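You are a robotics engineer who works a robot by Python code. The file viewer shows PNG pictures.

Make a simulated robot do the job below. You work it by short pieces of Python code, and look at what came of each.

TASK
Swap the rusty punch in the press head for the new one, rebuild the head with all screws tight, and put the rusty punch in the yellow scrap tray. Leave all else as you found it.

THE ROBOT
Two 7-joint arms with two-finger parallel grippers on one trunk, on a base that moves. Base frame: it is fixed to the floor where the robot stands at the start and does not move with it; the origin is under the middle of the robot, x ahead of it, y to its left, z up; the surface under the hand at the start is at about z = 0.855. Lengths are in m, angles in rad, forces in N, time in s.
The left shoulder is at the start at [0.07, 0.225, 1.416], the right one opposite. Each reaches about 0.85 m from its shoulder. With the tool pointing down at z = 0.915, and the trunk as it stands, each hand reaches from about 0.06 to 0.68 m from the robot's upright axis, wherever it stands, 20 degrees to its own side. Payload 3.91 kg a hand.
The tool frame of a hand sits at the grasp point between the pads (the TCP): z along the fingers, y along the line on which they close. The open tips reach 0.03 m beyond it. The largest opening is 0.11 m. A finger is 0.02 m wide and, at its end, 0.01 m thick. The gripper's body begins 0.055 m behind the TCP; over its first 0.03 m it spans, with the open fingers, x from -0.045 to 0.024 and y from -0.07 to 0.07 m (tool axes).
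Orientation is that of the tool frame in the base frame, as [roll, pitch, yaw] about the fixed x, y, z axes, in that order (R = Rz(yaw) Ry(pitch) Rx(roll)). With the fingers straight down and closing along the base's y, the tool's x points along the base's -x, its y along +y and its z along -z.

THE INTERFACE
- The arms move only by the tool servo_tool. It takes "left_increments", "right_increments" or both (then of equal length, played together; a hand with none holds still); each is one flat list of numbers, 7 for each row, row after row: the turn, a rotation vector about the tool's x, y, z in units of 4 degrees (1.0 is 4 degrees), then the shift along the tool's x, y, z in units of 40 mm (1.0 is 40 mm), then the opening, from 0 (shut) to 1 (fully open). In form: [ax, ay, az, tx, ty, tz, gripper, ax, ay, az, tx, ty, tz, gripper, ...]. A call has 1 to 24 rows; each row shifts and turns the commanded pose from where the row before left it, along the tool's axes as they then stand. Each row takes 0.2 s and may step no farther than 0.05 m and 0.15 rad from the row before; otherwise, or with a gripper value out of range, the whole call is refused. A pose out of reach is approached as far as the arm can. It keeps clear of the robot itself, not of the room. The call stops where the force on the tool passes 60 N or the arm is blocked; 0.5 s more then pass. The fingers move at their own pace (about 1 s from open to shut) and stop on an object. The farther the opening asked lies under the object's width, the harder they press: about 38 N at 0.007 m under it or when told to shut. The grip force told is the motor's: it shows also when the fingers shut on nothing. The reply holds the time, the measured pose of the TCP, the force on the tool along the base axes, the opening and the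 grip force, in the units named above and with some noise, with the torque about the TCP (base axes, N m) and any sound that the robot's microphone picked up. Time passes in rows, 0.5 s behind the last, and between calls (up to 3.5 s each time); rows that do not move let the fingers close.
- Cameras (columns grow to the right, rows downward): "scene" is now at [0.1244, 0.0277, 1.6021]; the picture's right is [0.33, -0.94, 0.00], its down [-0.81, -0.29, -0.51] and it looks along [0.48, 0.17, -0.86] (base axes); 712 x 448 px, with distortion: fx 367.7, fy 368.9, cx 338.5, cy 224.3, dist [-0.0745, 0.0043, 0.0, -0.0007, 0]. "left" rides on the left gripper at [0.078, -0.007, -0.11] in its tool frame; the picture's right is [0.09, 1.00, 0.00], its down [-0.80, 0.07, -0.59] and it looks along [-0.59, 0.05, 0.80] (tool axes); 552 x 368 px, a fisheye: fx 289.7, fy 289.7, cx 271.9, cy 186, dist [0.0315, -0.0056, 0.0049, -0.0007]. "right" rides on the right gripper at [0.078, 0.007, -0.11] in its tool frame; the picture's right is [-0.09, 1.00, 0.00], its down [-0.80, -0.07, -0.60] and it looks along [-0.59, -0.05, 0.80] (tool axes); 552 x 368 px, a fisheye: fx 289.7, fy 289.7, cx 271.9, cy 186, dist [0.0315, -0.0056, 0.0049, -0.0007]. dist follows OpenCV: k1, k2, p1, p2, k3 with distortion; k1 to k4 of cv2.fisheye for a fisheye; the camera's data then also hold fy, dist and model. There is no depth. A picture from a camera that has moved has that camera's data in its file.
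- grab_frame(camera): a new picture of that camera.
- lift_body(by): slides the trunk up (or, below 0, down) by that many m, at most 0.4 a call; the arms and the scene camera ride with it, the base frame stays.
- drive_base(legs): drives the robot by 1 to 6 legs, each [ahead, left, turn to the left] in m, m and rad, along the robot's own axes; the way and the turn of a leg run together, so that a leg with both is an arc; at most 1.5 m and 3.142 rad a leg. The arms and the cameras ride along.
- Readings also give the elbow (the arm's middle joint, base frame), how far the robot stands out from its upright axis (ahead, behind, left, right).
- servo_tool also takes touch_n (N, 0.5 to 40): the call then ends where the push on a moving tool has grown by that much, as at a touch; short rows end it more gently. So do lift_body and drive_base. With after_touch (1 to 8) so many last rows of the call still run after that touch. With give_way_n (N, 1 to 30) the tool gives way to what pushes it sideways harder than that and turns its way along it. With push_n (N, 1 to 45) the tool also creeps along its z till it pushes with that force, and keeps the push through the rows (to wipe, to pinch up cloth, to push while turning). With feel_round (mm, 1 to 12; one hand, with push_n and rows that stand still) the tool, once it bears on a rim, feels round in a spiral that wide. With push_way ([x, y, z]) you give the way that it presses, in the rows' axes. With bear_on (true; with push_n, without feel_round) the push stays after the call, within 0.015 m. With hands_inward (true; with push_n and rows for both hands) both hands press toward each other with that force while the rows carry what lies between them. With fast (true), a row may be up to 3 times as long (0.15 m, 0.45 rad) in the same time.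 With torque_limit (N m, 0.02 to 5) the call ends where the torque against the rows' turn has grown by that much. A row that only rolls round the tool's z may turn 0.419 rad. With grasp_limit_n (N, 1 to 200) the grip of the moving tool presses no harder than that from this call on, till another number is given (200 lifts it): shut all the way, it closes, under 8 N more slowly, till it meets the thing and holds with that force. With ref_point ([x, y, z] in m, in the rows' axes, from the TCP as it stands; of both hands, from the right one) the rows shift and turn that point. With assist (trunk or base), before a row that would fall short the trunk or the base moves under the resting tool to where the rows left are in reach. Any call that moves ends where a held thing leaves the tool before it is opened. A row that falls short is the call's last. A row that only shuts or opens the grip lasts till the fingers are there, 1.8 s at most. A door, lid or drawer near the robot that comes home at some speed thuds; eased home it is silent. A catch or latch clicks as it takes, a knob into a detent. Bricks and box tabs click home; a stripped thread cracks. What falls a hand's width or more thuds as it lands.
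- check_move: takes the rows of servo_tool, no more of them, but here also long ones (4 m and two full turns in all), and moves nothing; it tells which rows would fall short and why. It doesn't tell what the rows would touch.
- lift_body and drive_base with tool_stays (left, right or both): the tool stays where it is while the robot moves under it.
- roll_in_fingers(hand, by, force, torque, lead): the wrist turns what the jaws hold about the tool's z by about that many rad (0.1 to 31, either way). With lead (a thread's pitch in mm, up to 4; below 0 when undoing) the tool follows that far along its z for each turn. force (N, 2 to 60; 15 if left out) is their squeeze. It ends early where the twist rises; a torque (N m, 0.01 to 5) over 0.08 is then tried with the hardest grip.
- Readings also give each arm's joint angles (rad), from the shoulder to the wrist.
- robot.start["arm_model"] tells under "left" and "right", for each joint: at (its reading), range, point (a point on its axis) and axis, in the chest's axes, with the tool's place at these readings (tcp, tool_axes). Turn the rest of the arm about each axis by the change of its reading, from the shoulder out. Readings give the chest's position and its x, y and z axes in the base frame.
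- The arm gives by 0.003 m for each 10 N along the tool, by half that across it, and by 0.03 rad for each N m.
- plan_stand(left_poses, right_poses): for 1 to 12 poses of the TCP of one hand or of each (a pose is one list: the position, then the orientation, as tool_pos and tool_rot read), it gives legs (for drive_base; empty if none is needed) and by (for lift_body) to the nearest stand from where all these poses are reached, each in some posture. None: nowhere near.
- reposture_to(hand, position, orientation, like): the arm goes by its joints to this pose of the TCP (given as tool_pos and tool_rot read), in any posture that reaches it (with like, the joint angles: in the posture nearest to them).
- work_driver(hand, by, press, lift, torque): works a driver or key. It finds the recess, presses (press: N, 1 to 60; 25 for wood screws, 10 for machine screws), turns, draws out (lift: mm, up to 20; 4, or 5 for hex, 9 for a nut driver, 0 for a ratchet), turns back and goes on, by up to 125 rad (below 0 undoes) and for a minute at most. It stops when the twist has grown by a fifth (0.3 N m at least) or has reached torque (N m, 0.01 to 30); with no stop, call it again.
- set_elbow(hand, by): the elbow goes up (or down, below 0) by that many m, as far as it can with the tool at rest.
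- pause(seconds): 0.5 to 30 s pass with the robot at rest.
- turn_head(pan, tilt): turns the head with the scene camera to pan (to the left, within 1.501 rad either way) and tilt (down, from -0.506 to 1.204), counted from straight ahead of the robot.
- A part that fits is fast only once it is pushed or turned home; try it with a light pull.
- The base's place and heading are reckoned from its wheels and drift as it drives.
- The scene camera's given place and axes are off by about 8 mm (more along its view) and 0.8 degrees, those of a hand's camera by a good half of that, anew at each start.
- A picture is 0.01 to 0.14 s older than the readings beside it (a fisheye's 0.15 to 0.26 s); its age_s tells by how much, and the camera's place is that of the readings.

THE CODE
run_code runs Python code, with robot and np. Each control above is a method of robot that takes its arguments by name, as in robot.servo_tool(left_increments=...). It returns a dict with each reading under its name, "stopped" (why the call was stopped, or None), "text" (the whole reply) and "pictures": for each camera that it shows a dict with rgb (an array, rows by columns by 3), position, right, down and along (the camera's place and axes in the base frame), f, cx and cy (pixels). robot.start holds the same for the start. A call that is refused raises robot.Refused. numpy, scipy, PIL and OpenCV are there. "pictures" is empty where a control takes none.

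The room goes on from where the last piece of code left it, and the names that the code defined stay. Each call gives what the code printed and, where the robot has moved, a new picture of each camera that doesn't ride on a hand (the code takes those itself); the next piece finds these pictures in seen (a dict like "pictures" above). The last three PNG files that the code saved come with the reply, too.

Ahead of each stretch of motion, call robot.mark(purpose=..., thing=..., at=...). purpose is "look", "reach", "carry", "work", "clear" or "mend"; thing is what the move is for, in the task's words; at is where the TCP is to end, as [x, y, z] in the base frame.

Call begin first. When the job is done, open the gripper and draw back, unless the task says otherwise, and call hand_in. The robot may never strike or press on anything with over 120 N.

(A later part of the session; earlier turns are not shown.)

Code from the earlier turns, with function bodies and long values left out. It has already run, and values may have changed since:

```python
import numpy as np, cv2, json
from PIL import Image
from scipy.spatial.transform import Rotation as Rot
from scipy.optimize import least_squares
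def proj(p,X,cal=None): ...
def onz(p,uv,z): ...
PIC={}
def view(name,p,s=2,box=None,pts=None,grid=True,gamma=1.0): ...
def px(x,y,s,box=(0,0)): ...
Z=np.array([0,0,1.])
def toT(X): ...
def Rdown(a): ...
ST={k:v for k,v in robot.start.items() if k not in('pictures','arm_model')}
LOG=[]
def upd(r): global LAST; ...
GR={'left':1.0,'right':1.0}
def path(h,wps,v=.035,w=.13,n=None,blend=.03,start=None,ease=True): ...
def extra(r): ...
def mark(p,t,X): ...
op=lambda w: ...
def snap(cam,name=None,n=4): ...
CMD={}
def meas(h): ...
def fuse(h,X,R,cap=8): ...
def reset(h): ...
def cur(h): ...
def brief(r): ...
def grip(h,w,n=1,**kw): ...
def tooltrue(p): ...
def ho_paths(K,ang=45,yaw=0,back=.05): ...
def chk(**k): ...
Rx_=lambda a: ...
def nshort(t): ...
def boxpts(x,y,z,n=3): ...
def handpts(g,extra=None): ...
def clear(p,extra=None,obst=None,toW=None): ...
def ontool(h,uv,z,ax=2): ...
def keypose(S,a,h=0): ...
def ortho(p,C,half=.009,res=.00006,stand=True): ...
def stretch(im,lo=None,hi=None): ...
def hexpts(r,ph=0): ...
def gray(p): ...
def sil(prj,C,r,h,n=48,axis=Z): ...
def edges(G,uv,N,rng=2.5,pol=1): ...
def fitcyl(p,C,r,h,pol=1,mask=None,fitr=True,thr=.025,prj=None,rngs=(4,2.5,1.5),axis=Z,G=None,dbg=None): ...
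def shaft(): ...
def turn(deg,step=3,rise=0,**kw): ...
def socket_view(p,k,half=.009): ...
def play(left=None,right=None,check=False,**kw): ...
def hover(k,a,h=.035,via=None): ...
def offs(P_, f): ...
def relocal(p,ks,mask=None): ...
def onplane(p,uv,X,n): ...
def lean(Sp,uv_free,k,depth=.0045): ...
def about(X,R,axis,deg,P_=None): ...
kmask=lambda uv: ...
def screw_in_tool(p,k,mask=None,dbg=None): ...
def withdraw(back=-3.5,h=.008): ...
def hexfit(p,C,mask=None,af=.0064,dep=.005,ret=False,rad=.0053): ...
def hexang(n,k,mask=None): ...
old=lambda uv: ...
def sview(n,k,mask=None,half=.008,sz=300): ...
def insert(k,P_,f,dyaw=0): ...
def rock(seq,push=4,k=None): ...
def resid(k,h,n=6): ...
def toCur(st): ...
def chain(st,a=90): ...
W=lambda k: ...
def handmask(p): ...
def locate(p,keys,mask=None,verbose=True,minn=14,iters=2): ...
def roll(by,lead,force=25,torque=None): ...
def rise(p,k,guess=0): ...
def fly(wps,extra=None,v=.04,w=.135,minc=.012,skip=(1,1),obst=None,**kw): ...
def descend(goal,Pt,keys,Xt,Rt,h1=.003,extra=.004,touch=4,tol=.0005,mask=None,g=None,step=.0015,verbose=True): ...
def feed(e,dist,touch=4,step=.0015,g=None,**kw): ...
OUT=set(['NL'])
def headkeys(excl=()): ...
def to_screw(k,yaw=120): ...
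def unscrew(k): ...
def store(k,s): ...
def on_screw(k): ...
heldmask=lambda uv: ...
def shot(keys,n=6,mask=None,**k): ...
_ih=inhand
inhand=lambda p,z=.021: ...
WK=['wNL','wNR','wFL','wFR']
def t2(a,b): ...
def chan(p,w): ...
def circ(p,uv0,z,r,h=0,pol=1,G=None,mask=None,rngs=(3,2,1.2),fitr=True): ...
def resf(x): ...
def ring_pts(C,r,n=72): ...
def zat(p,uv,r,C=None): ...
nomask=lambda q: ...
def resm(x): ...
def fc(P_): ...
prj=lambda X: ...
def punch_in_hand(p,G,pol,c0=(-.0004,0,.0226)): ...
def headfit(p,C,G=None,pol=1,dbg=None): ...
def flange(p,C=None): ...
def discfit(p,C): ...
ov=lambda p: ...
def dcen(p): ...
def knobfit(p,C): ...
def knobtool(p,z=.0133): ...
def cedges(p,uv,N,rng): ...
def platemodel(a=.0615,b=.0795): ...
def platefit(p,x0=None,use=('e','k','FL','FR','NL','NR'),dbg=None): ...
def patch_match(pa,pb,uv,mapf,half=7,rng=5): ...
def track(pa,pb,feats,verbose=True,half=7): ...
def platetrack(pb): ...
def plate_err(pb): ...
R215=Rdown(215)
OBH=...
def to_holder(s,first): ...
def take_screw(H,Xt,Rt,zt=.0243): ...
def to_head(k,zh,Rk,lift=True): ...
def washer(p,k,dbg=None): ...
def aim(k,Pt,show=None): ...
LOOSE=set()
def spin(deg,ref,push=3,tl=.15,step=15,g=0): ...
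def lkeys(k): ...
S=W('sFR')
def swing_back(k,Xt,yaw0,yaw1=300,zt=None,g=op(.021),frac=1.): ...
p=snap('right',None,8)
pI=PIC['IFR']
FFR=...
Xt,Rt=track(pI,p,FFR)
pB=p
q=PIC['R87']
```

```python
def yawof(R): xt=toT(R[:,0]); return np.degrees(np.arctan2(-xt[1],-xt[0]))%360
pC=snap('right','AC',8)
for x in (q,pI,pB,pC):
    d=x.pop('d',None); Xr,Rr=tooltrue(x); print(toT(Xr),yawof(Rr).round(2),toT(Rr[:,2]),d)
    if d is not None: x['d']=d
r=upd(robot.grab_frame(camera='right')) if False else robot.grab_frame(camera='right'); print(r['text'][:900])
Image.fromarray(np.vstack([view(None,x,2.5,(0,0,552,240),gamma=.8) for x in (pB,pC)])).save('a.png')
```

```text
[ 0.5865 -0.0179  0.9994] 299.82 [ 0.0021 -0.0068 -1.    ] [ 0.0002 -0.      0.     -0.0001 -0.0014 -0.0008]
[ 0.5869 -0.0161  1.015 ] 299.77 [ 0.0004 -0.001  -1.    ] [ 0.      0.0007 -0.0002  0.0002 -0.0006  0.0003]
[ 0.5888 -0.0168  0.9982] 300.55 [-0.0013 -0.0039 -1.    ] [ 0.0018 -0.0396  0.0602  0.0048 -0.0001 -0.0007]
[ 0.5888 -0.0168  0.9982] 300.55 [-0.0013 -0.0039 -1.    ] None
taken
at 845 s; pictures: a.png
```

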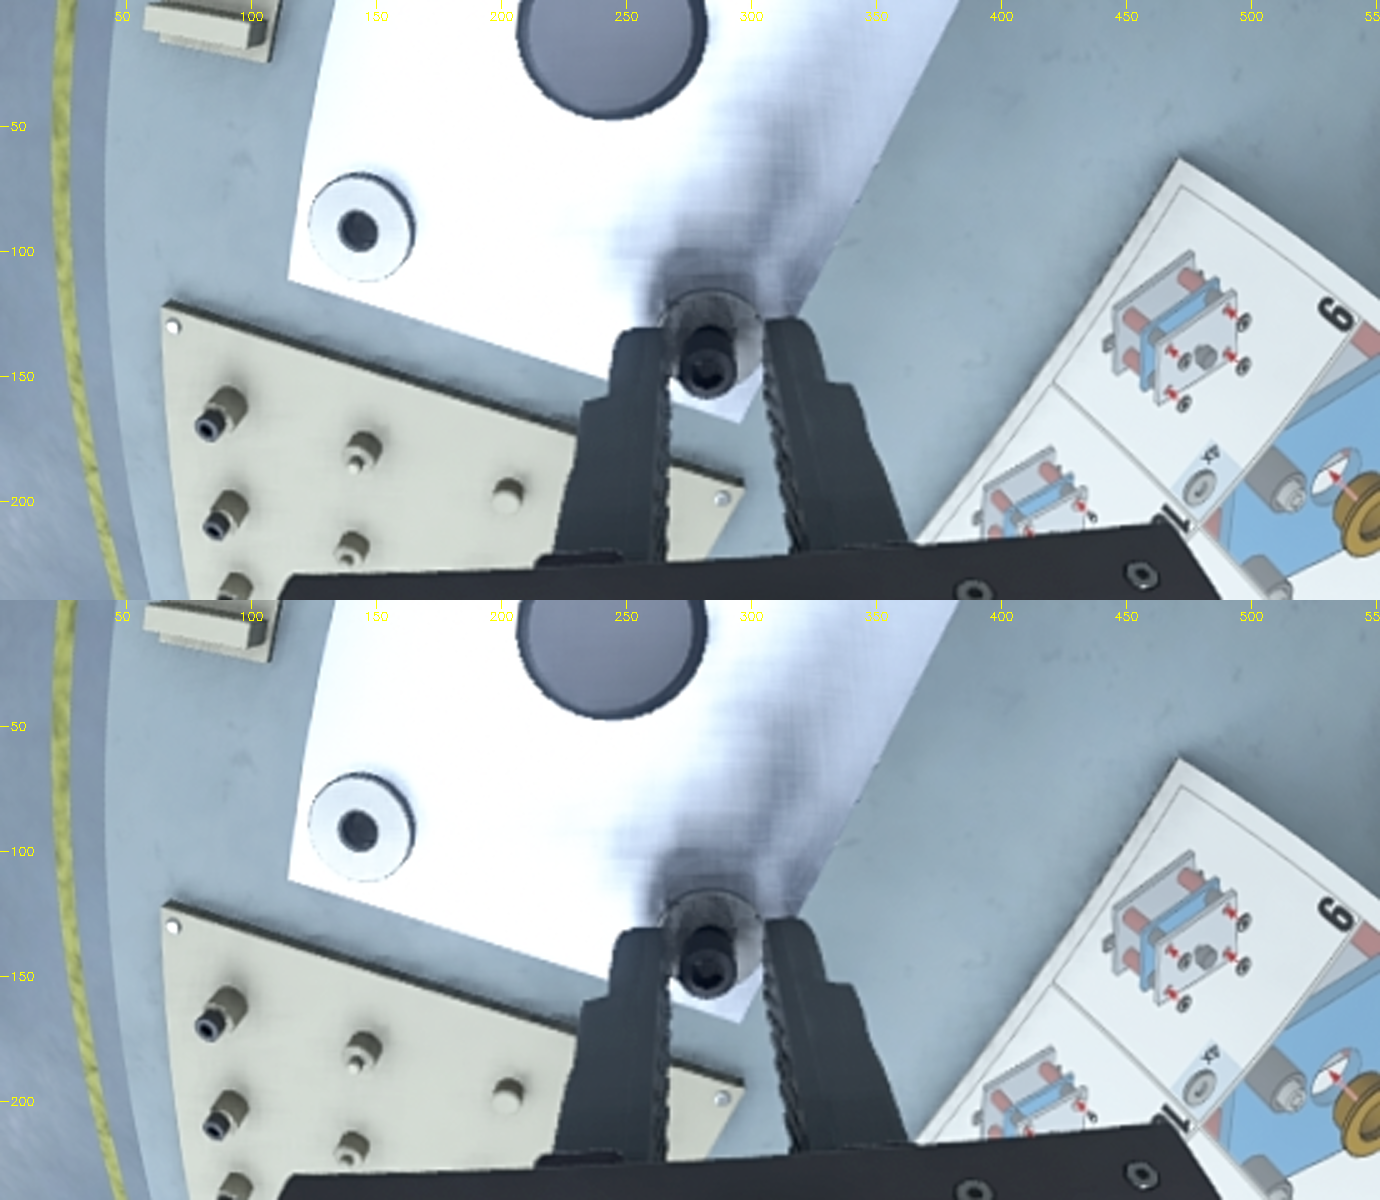

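```python
def settle(): return upd(robot.pause(seconds=.5))
r=settle(); print(brief(r).split('\n')[2])
p=snap('right','AD',8); Xt,Rt=locate(p,lkeys('FR'),mask=heldmask); print(toT(Xt)); Xt,Rt=track(pI,p,FFR); print(p['d'],'post axis in tool',Rt.T@(S+.005*Z-Xt)); rise(p,'sFR',.005)
view('b.png',p,14,(258,100,312,175),gamma=.55,pts=np.vstack([proj(p,ring_pts(W('wFR'),.012)),proj(p,ring_pts(S+.005*Z,.0064,24))]))
```

```text
r T[ 0.5878 -0.0188  0.9982] err[-0.7 -2.1 -1.2]/[-0.1  0.1  0.3] yaw -59.7 z[-0.001 -0.002 -1.   ] F[-0.1  0.5 -0.4] M[-0.01  0.01  0.01] op 0.0208 gf 0
 locate [('wNR', [0.2, 0.1]), ('knob', [-0.3, -0.2])] TCP [ 0.5876 -0.0175  0.997 ] vs cmd [-1.  -0.8 -2.4] vs read [-0.3  1.3 -1.2]
[ 0.5876 -0.0175  0.997 ]
 track n 12 res [0.3 0.2 0.2 0.1 0.2 0.2 8.4 0.4 0.3 0.5 1.6 0.3] TCP [ 0.5877 -0.0174  0.998 ] vs cmd [-0.8 -0.7 -1.4]
[ 0.001   0.0029  0.0012 -0.0016 -0.0002  0.0002] post axis in tool [ 0.0011 -0.0018  0.024 ]
 rise 0.0061 res [-0.4  0. ] fit (np.float64(0.0065942295205623095), 50, 0.28304073243545425) in tool [ 0.0011 -0.0018  0.0229] washer [0.0004 0.0002 0.008 ]
at 845 s; pictures: scene, b.png
```

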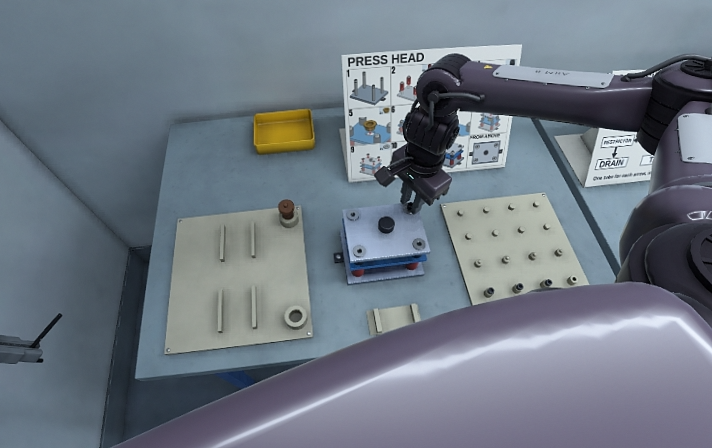

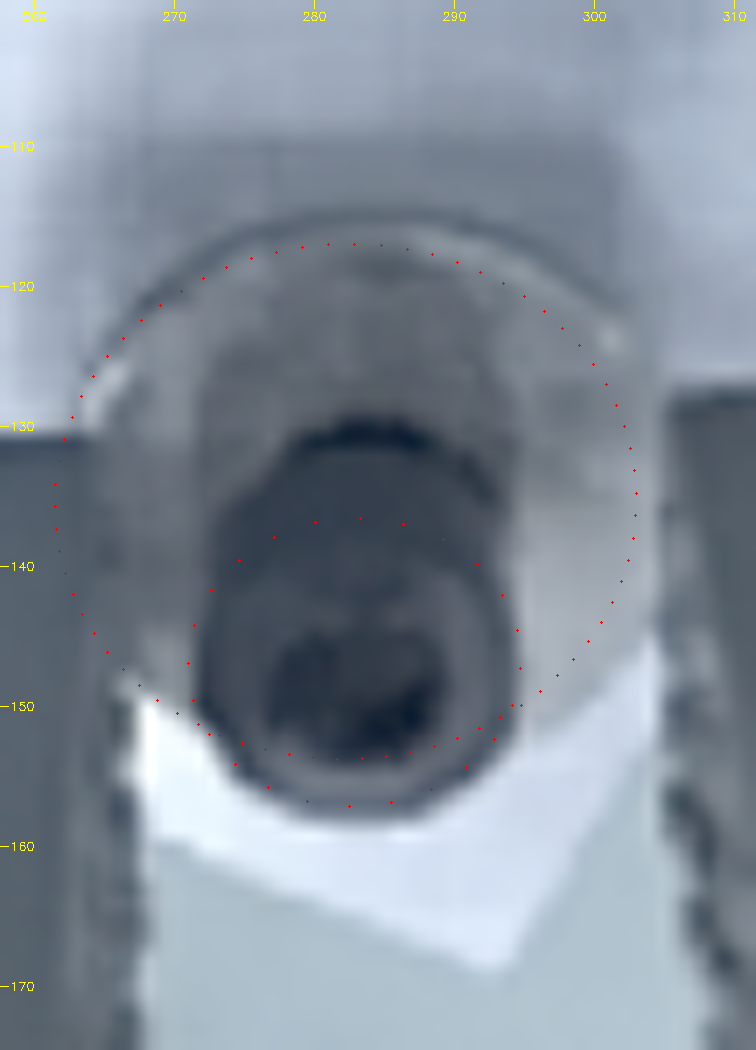

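```python
X,R=cur('right'); g=GR['right']
X1=X+Rt@np.array([.0008,-.0015,0])+.0015*Z
r=play(right=[(X1,R,g),(X1,R,op(.018))],free=False,quiet=True); print(brief(r).split('\n')[2])
r=roll(18.8,1.25,force=25)
settle(); p=snap('right',None,8); PIC['A%d'%len(PIC)]=p
Xt,Rt=locate(p,lkeys('FR'),mask=heldmask); print('post axis in tool',Rt.T@(S+.002*Z-Xt)); rise(p,'sFR',.003)
view('a.png',p,2.5,(0,0,552,240),gamma=.8)
view('b.png',p,14,(258,100,312,175),gamma=.55,pts=np.vstack([proj(p,ring_pts(W('wFR'),.012)),proj(p,ring_pts(S+.0025*Z,.0064,24))]))
```

```text
r T[ 0.5856 -0.0178  1.0003] err[-1.2 -1.  -0.6]/[-0.2  0.1  0.3] yaw -59.7 z[-0.003 -0.003 -1.   ] F[-0.3 -0.1  0.3] M[-0.01  0.   -0.03] op 0.0177 gf 0
t=910.4 stopped=None  r T[ 0.5851 -0.0189  0.9964] err[0. 0. 0.]/[0. 0. 0.] yaw -35.7 z[-0.002  0.013 -1.   ] F[ 0.  -0.8  0.1] M[-0.01 -0.01  0.01] op 0.0202 gf 0 dz -0.0039 {'left_mean force': [0.15, 0.16, -0.22], 'right_mean force': [-0.11, -0.05, -0.21], 'fingers rolled': 14.678, 'strokes': 10}
 locate [('wNR', [0.0, 0.2]), ('wFL', [-0.0, -0.4]), ('knob', [0.1, 0.1])] TCP [ 0.5857 -0.0182  0.9968] vs cmd [0.6 0.7 0.4] vs read [0.7 0.7 0.5]
post axis in tool [0.0003 0.0004 0.0258]
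 rise 0.0029 res [ 0.6 -0.1] fit (np.float64(0.0062452227783312735), 48, 0.1256794311530866) in tool [0.0003 0.0004 0.0249] washer [0.0002 0.001  0.008 ]
at 911 s; pictures: scene, a.png, b.png
```

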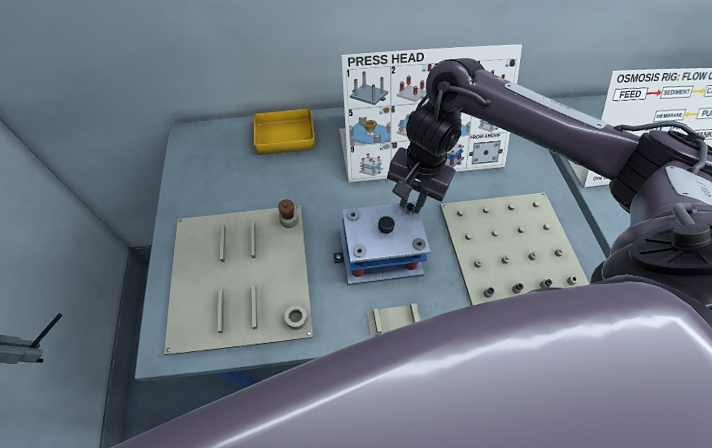

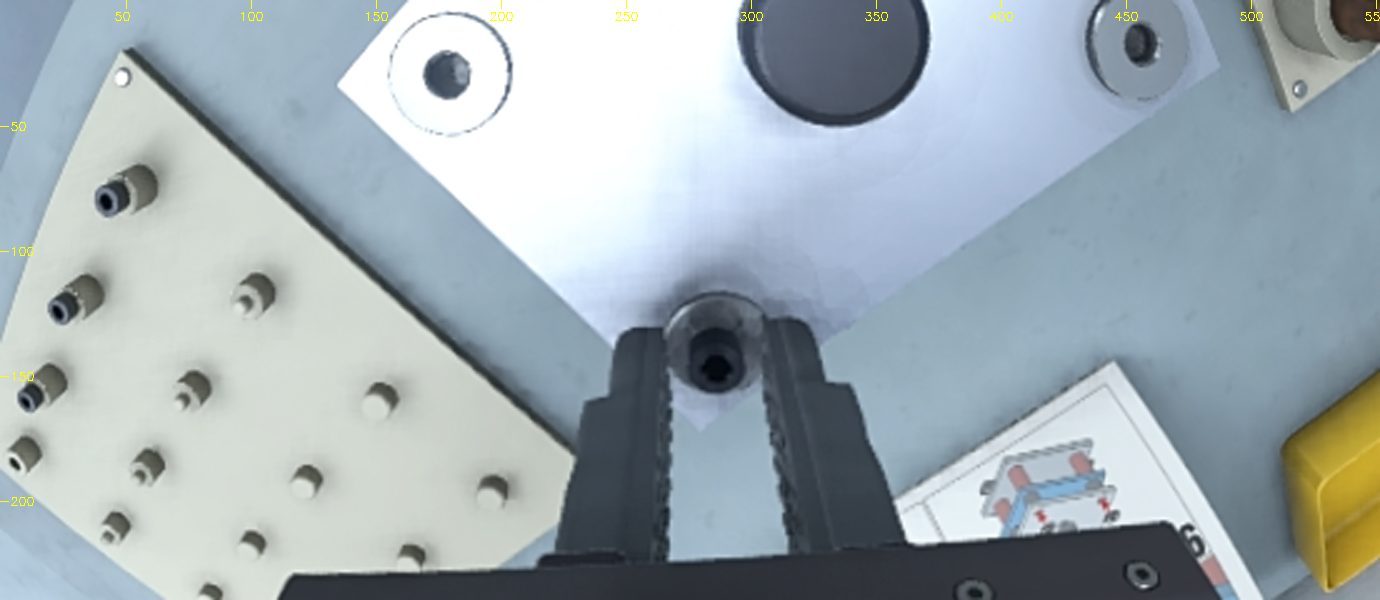

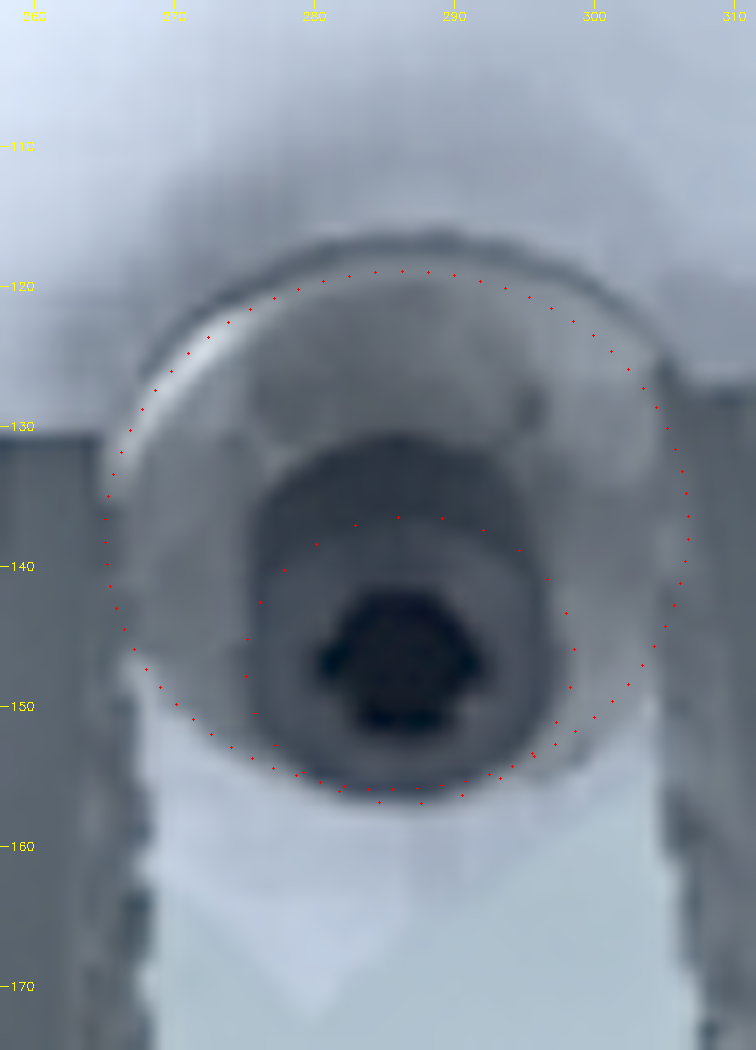

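```python
def headin(p,k,guess):
    """screw head top centre in the tool frame and its rise over the seat"""
    Xt,Rt=locate(p,lkeys(k),mask=lambda uv:(np.abs(uv[:,0]-285.5)<25)&(uv[:,1]>110),verbose=False); C=W('s'+k)
    f=fitcyl(p,C+guess*Z,.0064,.008,mask=handmask(p),rngs=(5,3,1.5)); uv=proj(p,f[0])[0]
    o=least_squares(lambda h:proj(p,C+h[0]*Z)[0]-uv,[guess],x_scale=.001); h=o.x[0]
    hz=.5*(h+guess); pt=Rt.T@(onz(p,uv,C[2]+hz)-Xt)
    print(' %s rise %.4f (expected %.4f) res %.1f'%(k,h,guess,o.fun[0]),'head in tool',pt.round(4),'fit',np.round(f[1:],4),'marks',[q[0] for q in p.get('ob',[])],'yaw %.1f'%yawof(Rt),'z',toT(Rt[:,2])[:2].round(3))
    return hz,pt,Xt,Rt
def stroke(k,pt,deg=280,step=15,tl=.15,grip=25,zt=.0252,yaw0=None):
    X,R=cur('right'); yaw0=yawof(R) if yaw0 is None else yaw0; R1=Rdown(yaw0)
    X1=X+R@np.r_[pt[:2]*.85,0]+np.clip(zt-pt[2],-.0015,.0015)*Z
    r=play(right=[(X1,R1,op(.016)),(X1,R1,0),(X1,R1,0),(X1,R1,0)],free=False,quiet=True,grasp_limit_n=grip); F0=toT(ST['right_force']).round(1)
    n=int(np.ceil(deg/step)); sp=np.minimum(1,np.minimum(np.arange(n+2)+.5,n+1.5-np.arange(n+2))/2); a=deg*sp/sp.sum()
    for part in np.array_split(a,int(np.ceil(len(a)/24))):
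        rows=[]
        for x in part: rows+=[0,0,float(x/4),0,0,0,0]
        r=upd(robot.servo_tool(right_increments=rows,torque_limit=tl))
        if r['stopped']: break
    Xm,Rm=meas('right'); yaw=yawof(Rm); turned=(yaw0-yaw)%360
    if r['stopped']: reset('right')
    else: CMD['right']=(X1,Rdown(yaw0-deg))
    print(' stroke %.0f deg'%turned,'F0',F0,'F',toT(ST['right_force']).round(1),'M',toT(ST['right_wrist_torque']).round(2),'op',ST['right_opening'],r['stopped']); return turned,r['stopped']
def back(dz,yaw1=320,g=op(.02)):
    X,R=cur('right'); yaw0=yawof(R); X1=X+dz*Z
    r=play(right=[(X,R,g),(X,R,g),(X1,Rdown(yaw0),g)],free=False,quiet=True)
    deg=yaw1-yaw0; n=int(np.ceil(abs(deg)/23)); sp=np.minimum(1,np.minimum(np.arange(n+2)+.5,n+1.5-np.arange(n+2))/2); a=deg*sp/sp.sum(); rows=[]
    for x in list(a)+[0,0]: rows+=[0,0,float(-x/4),0,0,0,float(g)]
    r=upd(robot.servo_tool(right_increments=rows)); CMD['right']=(X1,Rdown(yaw1))
    if r['stopped']: print(brief(r))
    p=snap('right',None,6); PIC['A%d'%len(PIC)]=p; return p
hz,pt,Xt,Rt=headin(p,'FR',.003)
tn,st=stroke('FR',pt,yaw0=320)
if not st:
    hz-=tn/360*.00125; p=back(-tn/360*.00125); hz,pt,Xt,Rt=headin(p,'FR',hz)
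    view('b.png',p,14,(258,100,312,175),gamma=.55)
```

```text
FR rise 0.0029 (expected 0.0030) res 0.6 head in tool [0.0003 0.     0.0248] fit [ 0.0062 48.      0.1064] marks ['wNR', 'wFL', 'knob'] yaw 324.3 z [0.    0.013]
 stroke 2 deg F0 [ 0.2 -0.2 -0.5] F [-0.6  0.9  1.3] M [ 0.02  0.06 -0.01] op 0.0121 None
 FR rise 0.0023 (expected 0.0029) res -0.8 head in tool [ 0.0001 -0.0005  0.0237] fit [ 0.0063 49.      0.1267] marks ['wNL', 'wNR', 'knob'] yaw 237.6 z [ 0.002 -0.004]
at 917 s; pictures: scene, b.png
```

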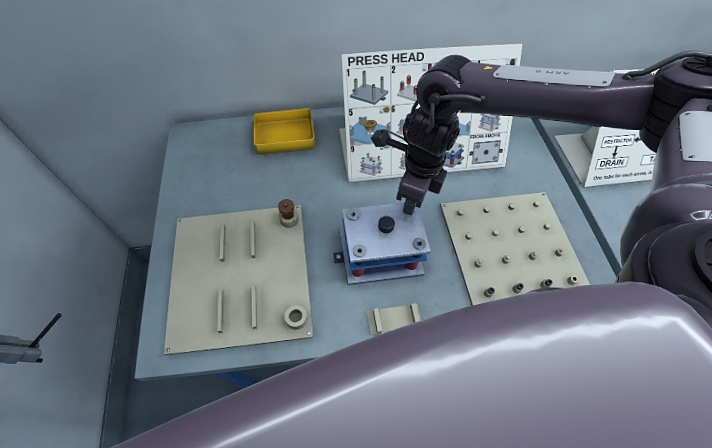

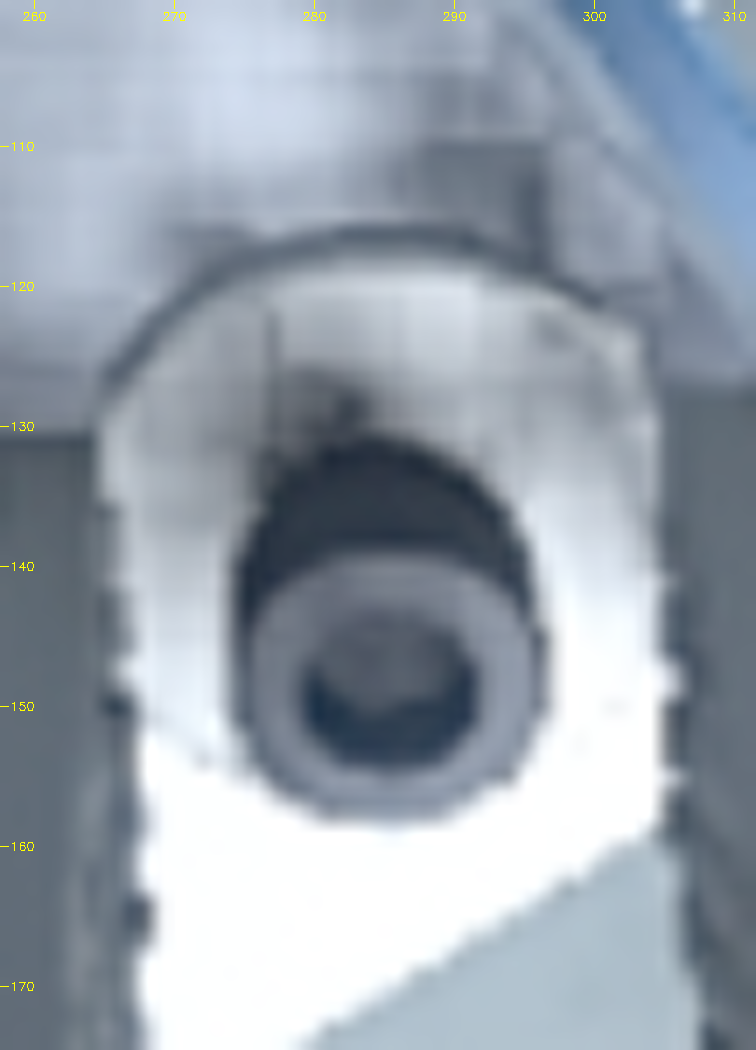

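```python
for r in LOG[-6:]:
    Rm=Rot.from_euler('xyz',r['right_tool_rot']).as_matrix()
    print(r['time_s'],'yaw %.1f'%yawof(Rm),r['right_joint angles'],r['right_opening'],r['stopped'],extra(r)); print()
```

```text
910.4 yaw 324.3 [0.668, 1.018, -0.864, 1.6, -1.457, -0.421, 2.889] 0.0202 None {'left_mean force': [0.15, 0.16, -0.22], 'right_mean force': [-0.11, -0.05, -0.21], 'fingers rolled': 14.678, 'strokes': 10}

910.9 yaw 324.3 [0.668, 1.018, -0.864, 1.6, -1.457, -0.421, 2.889] 0.0202 None {'left_mean force': [0.01, -0.33, -0.02], 'right_mean force': [-0.11, -0.22, 0.01]}

912.2 yaw 319.8 [0.698, 1.018, -0.906, 1.606, -1.457, -0.426, 2.99] 0.0121 None {'left_mean force': [-0.15, 0.06, -0.26], 'right_mean force': [0.0, 0.44, 0.2], "right joints allow a turn about the tool's z of": [0.0, -6.109]}

912.8 yaw 317.8 [0.696, 1.014, -0.901, 1.599, -1.459, -0.424, 3.018] 0.0121 None {'right hand out of reach, approached as far as the arm can': 'row 2 (row 2: joint 5, 7 at its end (1 is at the shoulder); short by 0.001 m and 0.192 rad)', "right joints allow a turn about the tool's z of": [0.0, -6.109]}

913.7 yaw 317.5 [0.691, 1.021, -0.899, 1.602, -1.45, -0.422, 3.018] 0.0203 None {'left_mean force': [-0.08, -0.13, -0.31], 'right_mean force': [-0.9, 0.63, 0.4], "right joints allow a turn about the tool's z of": [0.0, -6.109]}

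917.2 yaw 237.8 [1.244, 1.096, -1.658, 1.662, -1.203, -0.185, -1.738] 0.0203 None {'left_mean force': [0.03, -0.03, 0.42], 'right_mean force': [-0.28, 0.02, 0.32], "right joints allow a turn about the tool's z of": [4.887, -1.222]}
at 917 s; pictures: none, as the robot has not moved
```

```python
_stroke=stroke
def stroke(k,pt,yaw1=8,**kw):
    X,R=cur('right'); y0=yawof(R); y0=y0-360 if ST['right_joint angles'][6]>1.9 and y0>180 else y0
    tn,st=_stroke(k,pt,deg=y0-yaw1,yaw0=y0,**kw)
    if not st and abs(tn-(y0-yaw1))>4: print(' SHORT',extra(LOG[-1])); reset('right'); st='short'
    return tn,st
Xm,Rm=meas('right'); CMD['right']=(CMD['right'][0],Rdown(yawof(Rm)))
tn,st=stroke('FR',pt)
if not st:
    hz-=tn/360*.00125; p=back(-tn/360*.00125,298); hz,pt,Xt,Rt=headin(p,'FR',hz)
    view('b.png',p,14,(258,100,312,175),gamma=.55); print(extra(LOG[-1]))
```

```text
stroke 230 deg F0 [-0.3  0.   1.7] F [-0.6  1.3  0.3] M [ 0.04 -0.04  0.01] op 0.0106 None
 FR rise 0.0018 (expected 0.0018) res -0.1 head in tool [0.0017 0.0002 0.0249] fit [ 0.0063 49.      0.1365] marks ['wNR', 'knob'] yaw 297.7 z [ 0.006 -0.003]
{'left_mean force': [-0.06, 0.25, -0.28], 'right_mean force': [0.27, 0.2, 0.09], "right joints allow a turn about the tool's z of": [5.934, -0.175]}
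at 928 s; pictures: scene, b.png
```

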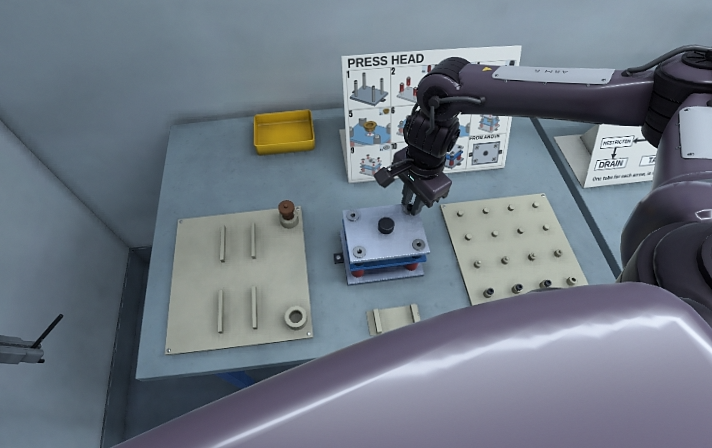

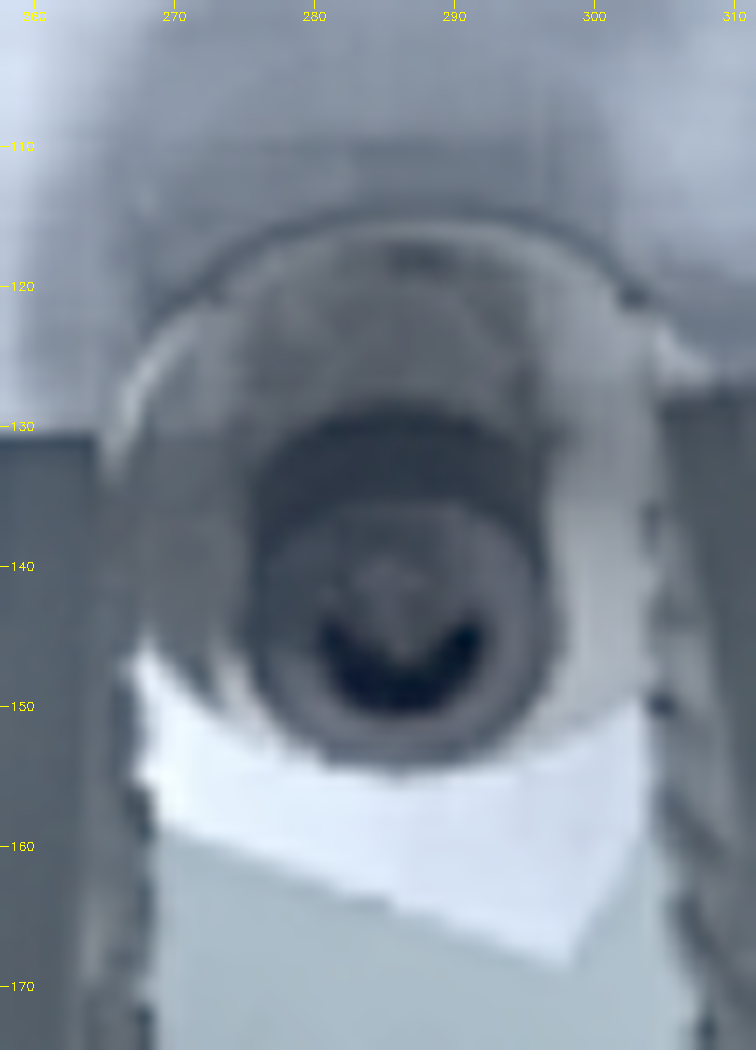

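```python
def run_in(k,hz,pt,maxn=8,tl=.14,zt=.0248):
    for i in range(maxn):
        tn,st=stroke(k,pt,step=18 if hz>.0019 else 10,tl=tl,zt=zt)
        hz-=tn/360*.00125
        if st: return hz,st
        if hz<-.0012: print('no seat found'); return hz,None
        p=back(-tn/360*.00125,298); hz,pt,Xt,Rt=headin(p,k,hz)
        if np.linalg.norm(pt[:2])>.003: print('off centre'); return hz,None
    return hz,None
hz,st=run_in('FR',hz,pt,maxn=3)
print(hz,st); print(brief(LOG[-1])); print(extra(LOG[-1]))
p=snap('right',None,8); PIC['A%d'%len(PIC)]=p
view('b.png',p,14,(258,100,312,175),gamma=.55)
```

```text
stroke 290 deg F0 [ 0.6 -0.2  1.2] F [ 0.8 -3.3 -2.8] M [-0.06 -0.02  0.01] op 0.0106 None
 FR rise 0.0010 (expected 0.0008) res -0.1 head in tool [-0.0006 -0.0012  0.0243] fit [ 0.0063 50.      0.0959] marks ['wNR', 'knob'] yaw 297.7 z [ 0.007 -0.003]
 stroke 290 deg F0 [ 1.9 -0.3  1.4] F [ 1.4 -2.3  2.9] M [-0.04 -0.02  0.09] op 0.0114 None
 FR rise 0.0001 (expected -0.0001) res 0.3 head in tool [-0.0001  0.0009  0.0252] fit [ 0.0063 50.      0.0943] marks ['wNR', 'knob'] yaw 297.9 z [0.008 0.001]
 stroke 167 deg F0 [-0.2  2.3  0.9] F [-0.3  0.3 -1.1] M [-0.02  0.04  0.08] op 0.0108 stopped in row 4 (right hand): the torque grew by the amount asked; the commanded pose is now the measured one
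-0.0005977967797918739 stopped in row 4 (right hand): the torque grew by the amount asked; the commanded pose is now the measured one
t=964.7 stopped=stopped in row 4 (right hand): the torque grew by the amount asked; the commanded pose is now the measured one
 l T[0.3399 0.6373 1.0801] err[-0.  -0.4  1.1]/[-0.1 -0.   0. ] yaw -51.5 z[ 0.101 -0.327 -0.94 ] F[-0.2 -0.7 -0.6] M[-0.01  0.01  0.01] op 0.0047 gf 38
 r T[ 0.5857 -0.0166  0.9952] err[0. 0. 0.]/[0. 0. 0.] yaw 130.6 z[ 0.003  0.    -1.   ] F[-0.3  0.3 -1.1] M[-0.02  0.04  0.08] op 0.0108 gf 20
{"right joints allow a turn about the tool's z of": [2.967, -3.142], 'stopped in row 4 (right hand)': 'the torque grew by the amount asked; the commanded pose is now the measured one'}
at 965 s; pictures: scene, b.png
```

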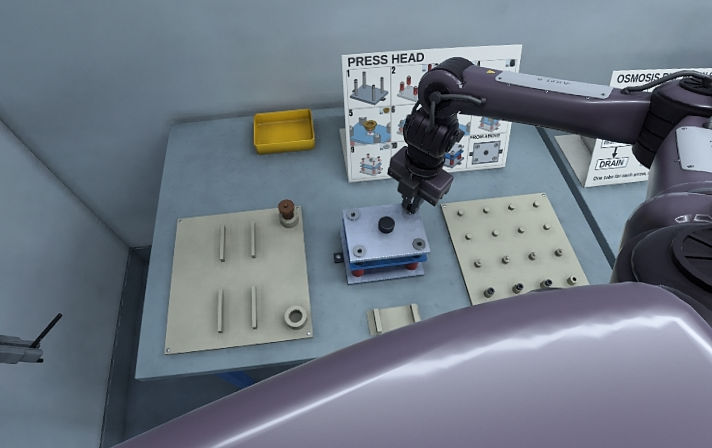

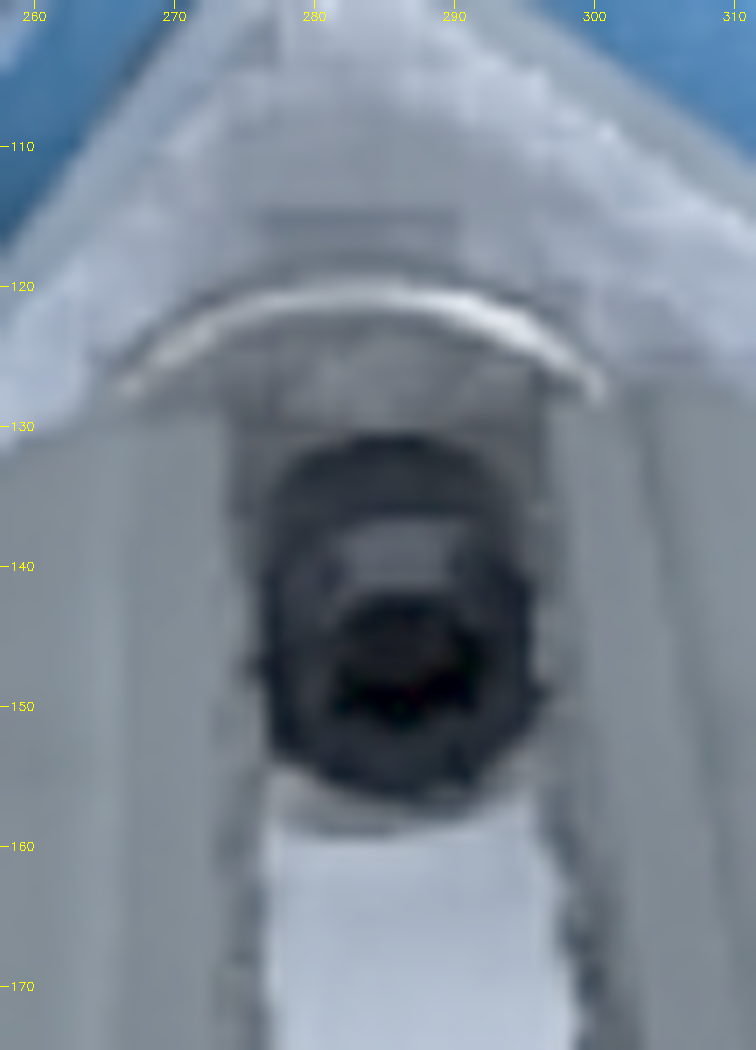

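```python
for r in LOG[-14:]:
    Rm=Rot.from_euler('xyz',r['right_tool_rot']).as_matrix()
    print(r['time_s'],'yaw %.1f'%yawof(Rm),'z',r['right_tool_pos'][2],'F',toT(r['right_force']).round(1),'M',toT(r['right_wrist_torque']).round(2),r['right_opening'],r['right_gripper_force'])
ks=[k for k in PIC if k.startswith('A')][-7:]; print(ks)
def sv(k,kk,h):
    p=PIC[k]; C=W('s'+kk)+h*Z; f=fitcyl(p,C,.0064,.008,mask=handmask(p),rngs=(5,3,1.5)); im=cv2.resize(stretch(ortho(p,f[0] if f else C,.008,stand=False)),(300,300)); cv2.putText(im,k,(3,14),0,.5,(255,0,0),1); return im
Image.fromarray(np.hstack([sv(k,'FR',h) for k,h in zip(ks[-5:],(.0025,.0018,.001,0,0))])).save('a.png')
```

```text
927.8 yaw 297.8 z 0.9958 F [-0.2  1.1 -0.7] M [0.02 0.03 0.03] 0.0195 0.0
929.1 yaw 297.9 z 0.9971 F [ 0.6 -0.2  1.2] M [ 0.02 -0.08 -0.02] 0.0106 23.3
932.7 yaw 147.5 z 0.9953 F [ 3.3 -2.4  0.9] M [-0.01 -0.08  0.  ] 0.0106 23.0
936.5 yaw 7.7 z 0.9949 F [ 0.8 -3.3 -2.8] M [-0.06 -0.02  0.01] 0.0106 23.3
938.7 yaw 7.7 z 0.9971 F [0.2 0.3 0.2] M [0.   0.01 0.03] 0.0198 0.0
942.2 yaw 297.9 z 0.9947 F [-0.2 -0.5 -0.4] M [-0.02  0.01 -0.03] 0.0198 0.0
943.5 yaw 297.8 z 0.9961 F [ 1.9 -0.3  1.4] M [-0.02 -0.08  0.03] 0.0107 23.5
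947.9 yaw 148.0 z 0.9957 F [ 0.1  0.3 -0.1] M [ 0.07 -0.08  0.1 ] 0.0107 23.2
952.5 yaw 8.1 z 0.9953 F [ 1.4 -2.3  2.9] M [-0.04 -0.02  0.09] 0.0114 22.1
954.0 yaw 8.1 z 0.9944 F [ 0.1 -0.4 -0.6] M [-0.03  0.02 -0.03] 0.0202 0.0
957.5 yaw 298.0 z 0.9954 F [ 0.3  0.4 -0.1] M [ 0.01 -0.04  0.01] 0.0202 0.0
959.1 yaw 298.0 z 0.9944 F [-0.2  2.3  0.9] M [ 0.   -0.02  0.05] 0.0121 21.2
963.6 yaw 147.8 z 0.9952 F [-0.4 -1.   1.9] M [-0.07 -0.03 -0.01] 0.0119 23.3
964.7 yaw 130.6 z 0.9952 F [-0.3  0.3 -1.1] M [-0.02  0.04  0.08] 0.0108 19.7
['AD', 'A178', 'A179', 'A180', 'A181', 'A182', 'A183']
at 965 s; pictures: a.png
```

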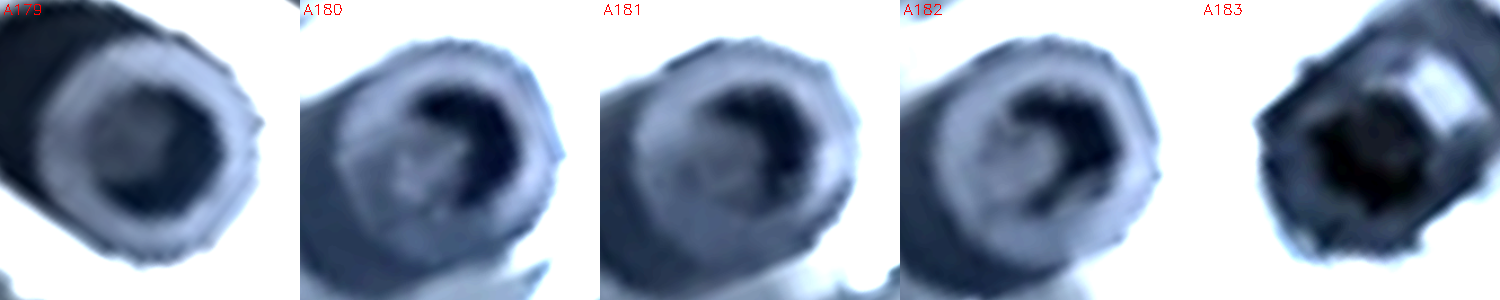

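```python
def leave(k):
    X,R=cur('right'); mark('clear','screw',X+.03*Z); g=op(.022)
    r=play(right=[(X,R,g),(X,R,g),(X+.002*Z,R,g),(X+.008*Z,R,g),(X+.016*Z,R,g),(X+.022*Z,R,g),(X+.024*Z,R,g)],free=False,quiet=True)
    p=snap('right',None,6); PIC['L'+k]=p; hz,pt,Xt,Rt=headin(p,k,0); return p
def to_holder(s):
    X,R=cur('right'); H=W('h'+s); g=op(.024); mark('reach','screw',H+.025*Z)
    wps=[(np.r_[(X*.93+H*.07)[:2],1.04],R,g),(np.r_[(H*.8+X*.2)[:2],1.02],R215,g),(H+.075*Z,R215,g),(H+.046*Z,R215,g)]
    pth=path('right',wps,v=.04,w=.135); ok,t=chk(right=pth); c=clear(pth[1:-1],None,OBH)
    if not ok or any(x[0]<.008 for x in c.values()): print('NOT RUN',t,c); return None
    r=play(right=pth+[pth[-1]],quiet=True); print(brief(r).split('\n')[2])
    p=snap('right',None,6); PIC['H'+s]=p; Xt,Rt=tooltrue(p)
    f=fitcyl(p,H,.0064,.008,mask=handmask(p),rngs=(5,3,1.5)); print(' head',toT(f[0]),np.round(f[1:],4),'in tool',(Rt.T@(f[0]-Xt)).round(4))
    return p,Xt,Rt,f[0]
p=leave('FR'); LOOSE.discard('FR'); view('a.png',p,2.5,(0,0,552,240),gamma=.8)
p,Xt,Rt,H=to_holder('s1')
view('b.png',p,4,(150,10,430,240),pts=proj(p,ring_pts(H,.0064,24)))
```

```text
FR rise -0.0021 (expected 0.0000) res 0.7 head in tool [ 0.0004 -0.0002  0.0501] fit [ 0.0063 50.      0.0939] marks ['wNR'] yaw 130.8 z [ 0.002 -0.002]
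 r T[ 0.415  -0.1687  0.9244] err[-0.  -0.1 -1.3]/[-0.1 -0.  -0.1] yaw -145.1 z[ 0.001 -0.004 -1.   ] F[-0.2  0.5  0.3] M[-0.01  0.01 -0.04] op 0.0239 gf 0
 head [ 0.4137 -0.1686  0.881 ] [ 0.0063 46.      0.0966] in tool [-0.0004 -0.0012  0.0439]
at 971 s; pictures: scene, a.png, b.png
```

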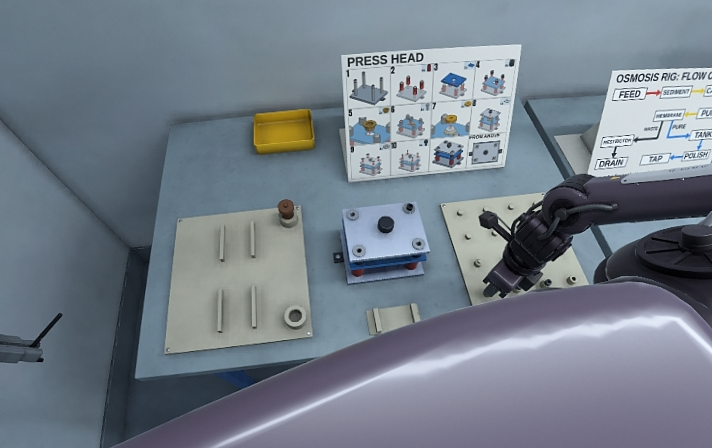

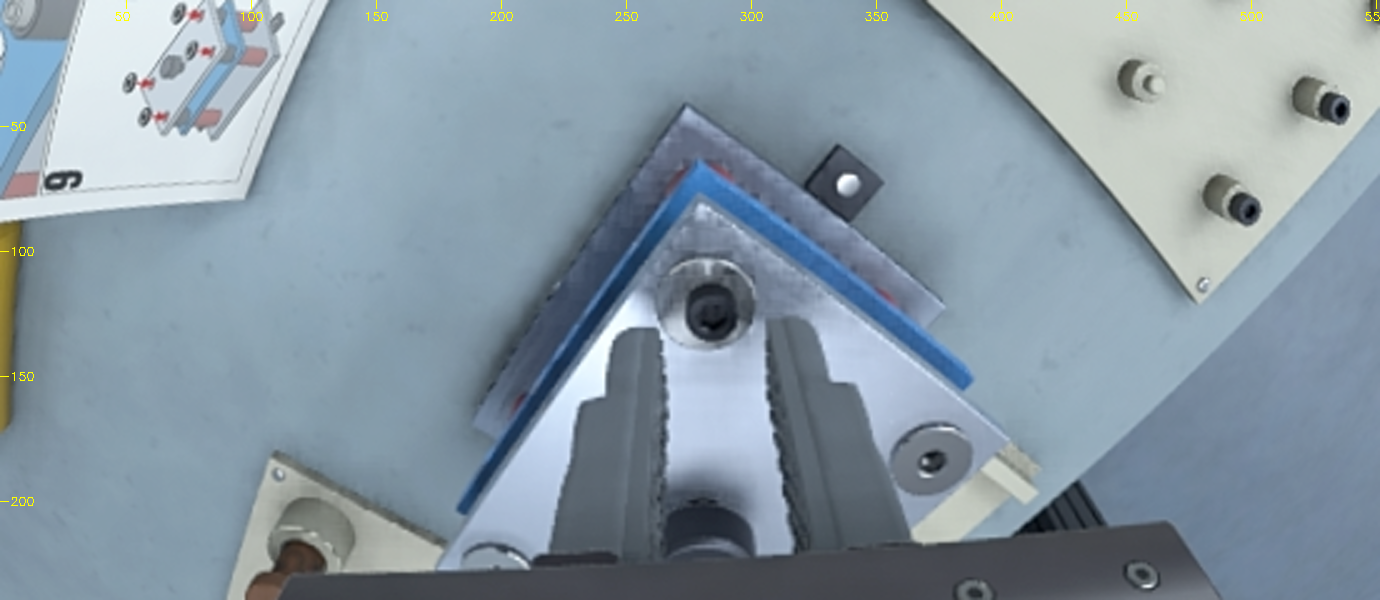

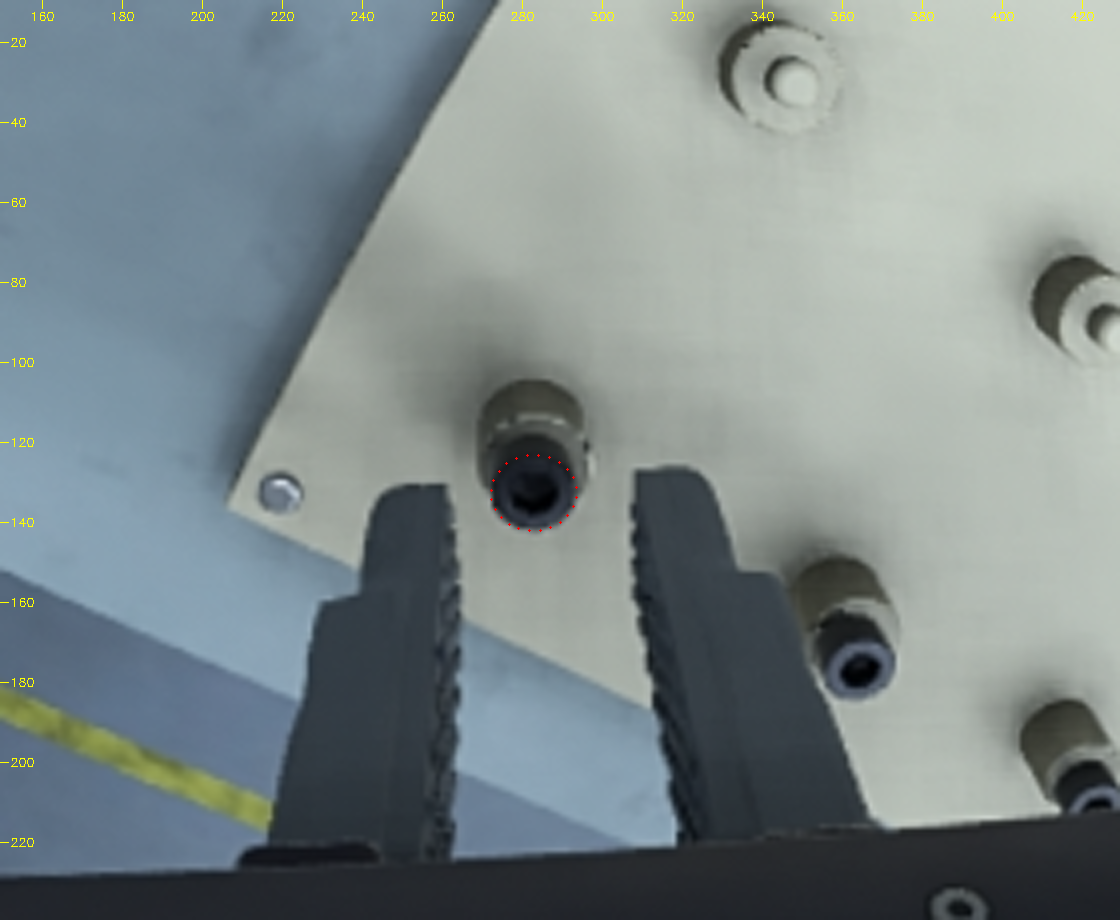

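```python
def take_screw(H,Xt,Rt,zt=.0238):
    X,R=cur('right'); g=op(.02)
    Xg=X+(H+zt*Z-Xt); pth=path('right',[(np.r_[Xg[:2],Xg[2]+.010],R,g),(Xg,R,g)],v=.009,blend=.004)
    r=play(right=pth+[pth[-1]],free=False,touch_n=5,quiet=True)
    if r['stopped']: print(brief(r)); return None
    p=snap('right',None,6); Xt,Rt=tooltrue(p); f=fitcyl(p,H,.0064,.008,mask=lambda q:handmask(p)(q)|(q[:,1]<143),rngs=(5,3,1.5),fitr=False); pt=Rt.T@(f[0]-Xt); print(' head in tool',pt.round(4),np.round(f[1:],4),'z',Xt[2].round(4))
    if np.linalg.norm(pt[:2])>.003: return None
    X,R=cur('right'); X1=X+.7*(Rt@np.r_[pt[:2],0])+np.clip(zt-pt[2],-.001,.001)*.5*Z
    r=play(right=[(X1,R,op(.017)),(X1,R,op(.015)),(X1,R,0),(X1,R,0),(X1,R,0)],free=False,quiet=True,grasp_limit_n=200); print(brief(r).split('\n')[2])
    p=snap('right',None,6); Xt,Rt=tooltrue(p); zh=Xt[2]-H[2]; ih=_ih(p,zh); print(' gripped: head z_tool %.4f'%zh,ih)
    return p,zh
R298=Rdown(298)
def to_head(k,zh,Rk):
    X,R=cur('right'); S=W('s'+k); mark('carry','screw',S+(zh+.006)*Z)
    r=play(right=path('right',[(X+.018*Z,R,0)],v=.006,ease=False),free=False,quiet=True,touch_n=8)
    if r['stopped']: print(brief(r)); return
    X,R=cur('right'); ex=boxpts((-.007,.007),(-.007,.007),(.024,.045))
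    wps=[(np.r_[(X*.93+S*.07)[:2],1.02],R,0),(np.r_[(X*.5+S*.5)[:2],1.05],Rk,0),(np.r_[S[:2],1.046],Rk,0),(S+(zh+.017)*Z,Rk,0)]
    pth=path('right',wps,v=.04,w=.135); ok,t=chk(right=pth); c=clear(pth[1:-3],ex,OBH)
    if not ok or any(x[0]<.008 for x in c.values()): print('NOT RUN',t,c); return None
    r=play(right=pth+[pth[-1]],quiet=True); print(brief(r).split('\n')[2],extra(r))
    p=snap('right',None,8); PIC['I'+k]=p; print(' in hand',_ih(p,zh)); return p
def showI(p,k,zh):
    Xt,Rt=locate(p,lkeys(k)+['w'+k],mask=heldmask); ih=_ih(p,zh); Pt=np.r_[ih[1][:2],zh+.018] if ih else np.array([0,0,zh+.018])
    dbg=[]; a,b=washer(p,k,dbg); print('washer model',toT(W('w'+k)).round(4),'hole',None if a is None else (toT(a[0]).round(4),a[2]),'rim',None if b is None else (toT(b[0]).round(4),round(b[1],4)),'Pt',Pt)
    view('a.png',p,2.5,(0,0,552,240),gamma=.8)
    view('b.png',p,14,(258,100,312,165),gamma=.5,pts=np.vstack([proj(p,ring_pts(W('w'+k),.012)),proj(p,ring_pts(W('w'+k),.0045,24)),prj(ring_pts(Pt,.004,24))]))
    return Xt,Rt,Pt,a,b
res=take_screw(H,Xt,Rt)
if res and abs(ST['right_opening']-.0114)<.0015:
    p,ZH=res; p=to_head('NL',ZH,R298); Xt,Rt,PtS,a,b=showI(p,'NL',ZH)
```

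```text
head in tool [-0.0006  0.0001  0.0241] [ 0.0064 26.      0.1256] z 0.905
 r T[ 0.4127 -0.1688  0.9069] err[-1.1 -0.5  1.5]/[ 0.4  0.1 -0.1] yaw -145.2 z[-0.001  0.005 -1.   ] F[ 0.1 -0.1  0.3] M[-0.02 -0.02  0.  ] op 0.0114 gf 38
 gripped: head z_tool 0.0255 (array([285.8438, 147.0222]), array([ 0.0001, -0.0001,  0.0255]), (13, 0.10553374584491462))
 r T[0.5027 0.103  1.0113] err[ 0.9  0.9 -0. ]/[0.1 0.1 0. ] yaw -62.0 z[-0.002  0.003 -1.   ] F[ 0.3 -0.7  0.6] M[ 0.02 -0.01 -0.02] op 0.0114 gf 38 {"right joints allow a turn about the tool's z of": [5.411, -0.698]}
 in hand (array([286.0087, 146.76  ]), array([ 0.0003, -0.    ,  0.0255]), (12, 0.12062599566199117))
 locate [('wFL', [-0.0, -0.1]), ('wNL', [0.0, 0.2])] TCP [0.5025 0.1024 1.0115] vs cmd [0.7 0.4 0.2] vs read [-0.3 -0.6  0.2]
washer model [0.5013 0.1016 0.9608] hole (array([0.5012, 0.1014, 0.9608]), 20) rim (array([0.5014, 0.102 , 0.9608]), np.float64(0.0121)) Pt [ 0.0003 -0.      0.0435]
at 980 s; pictures: scene, a.png, b.png
```

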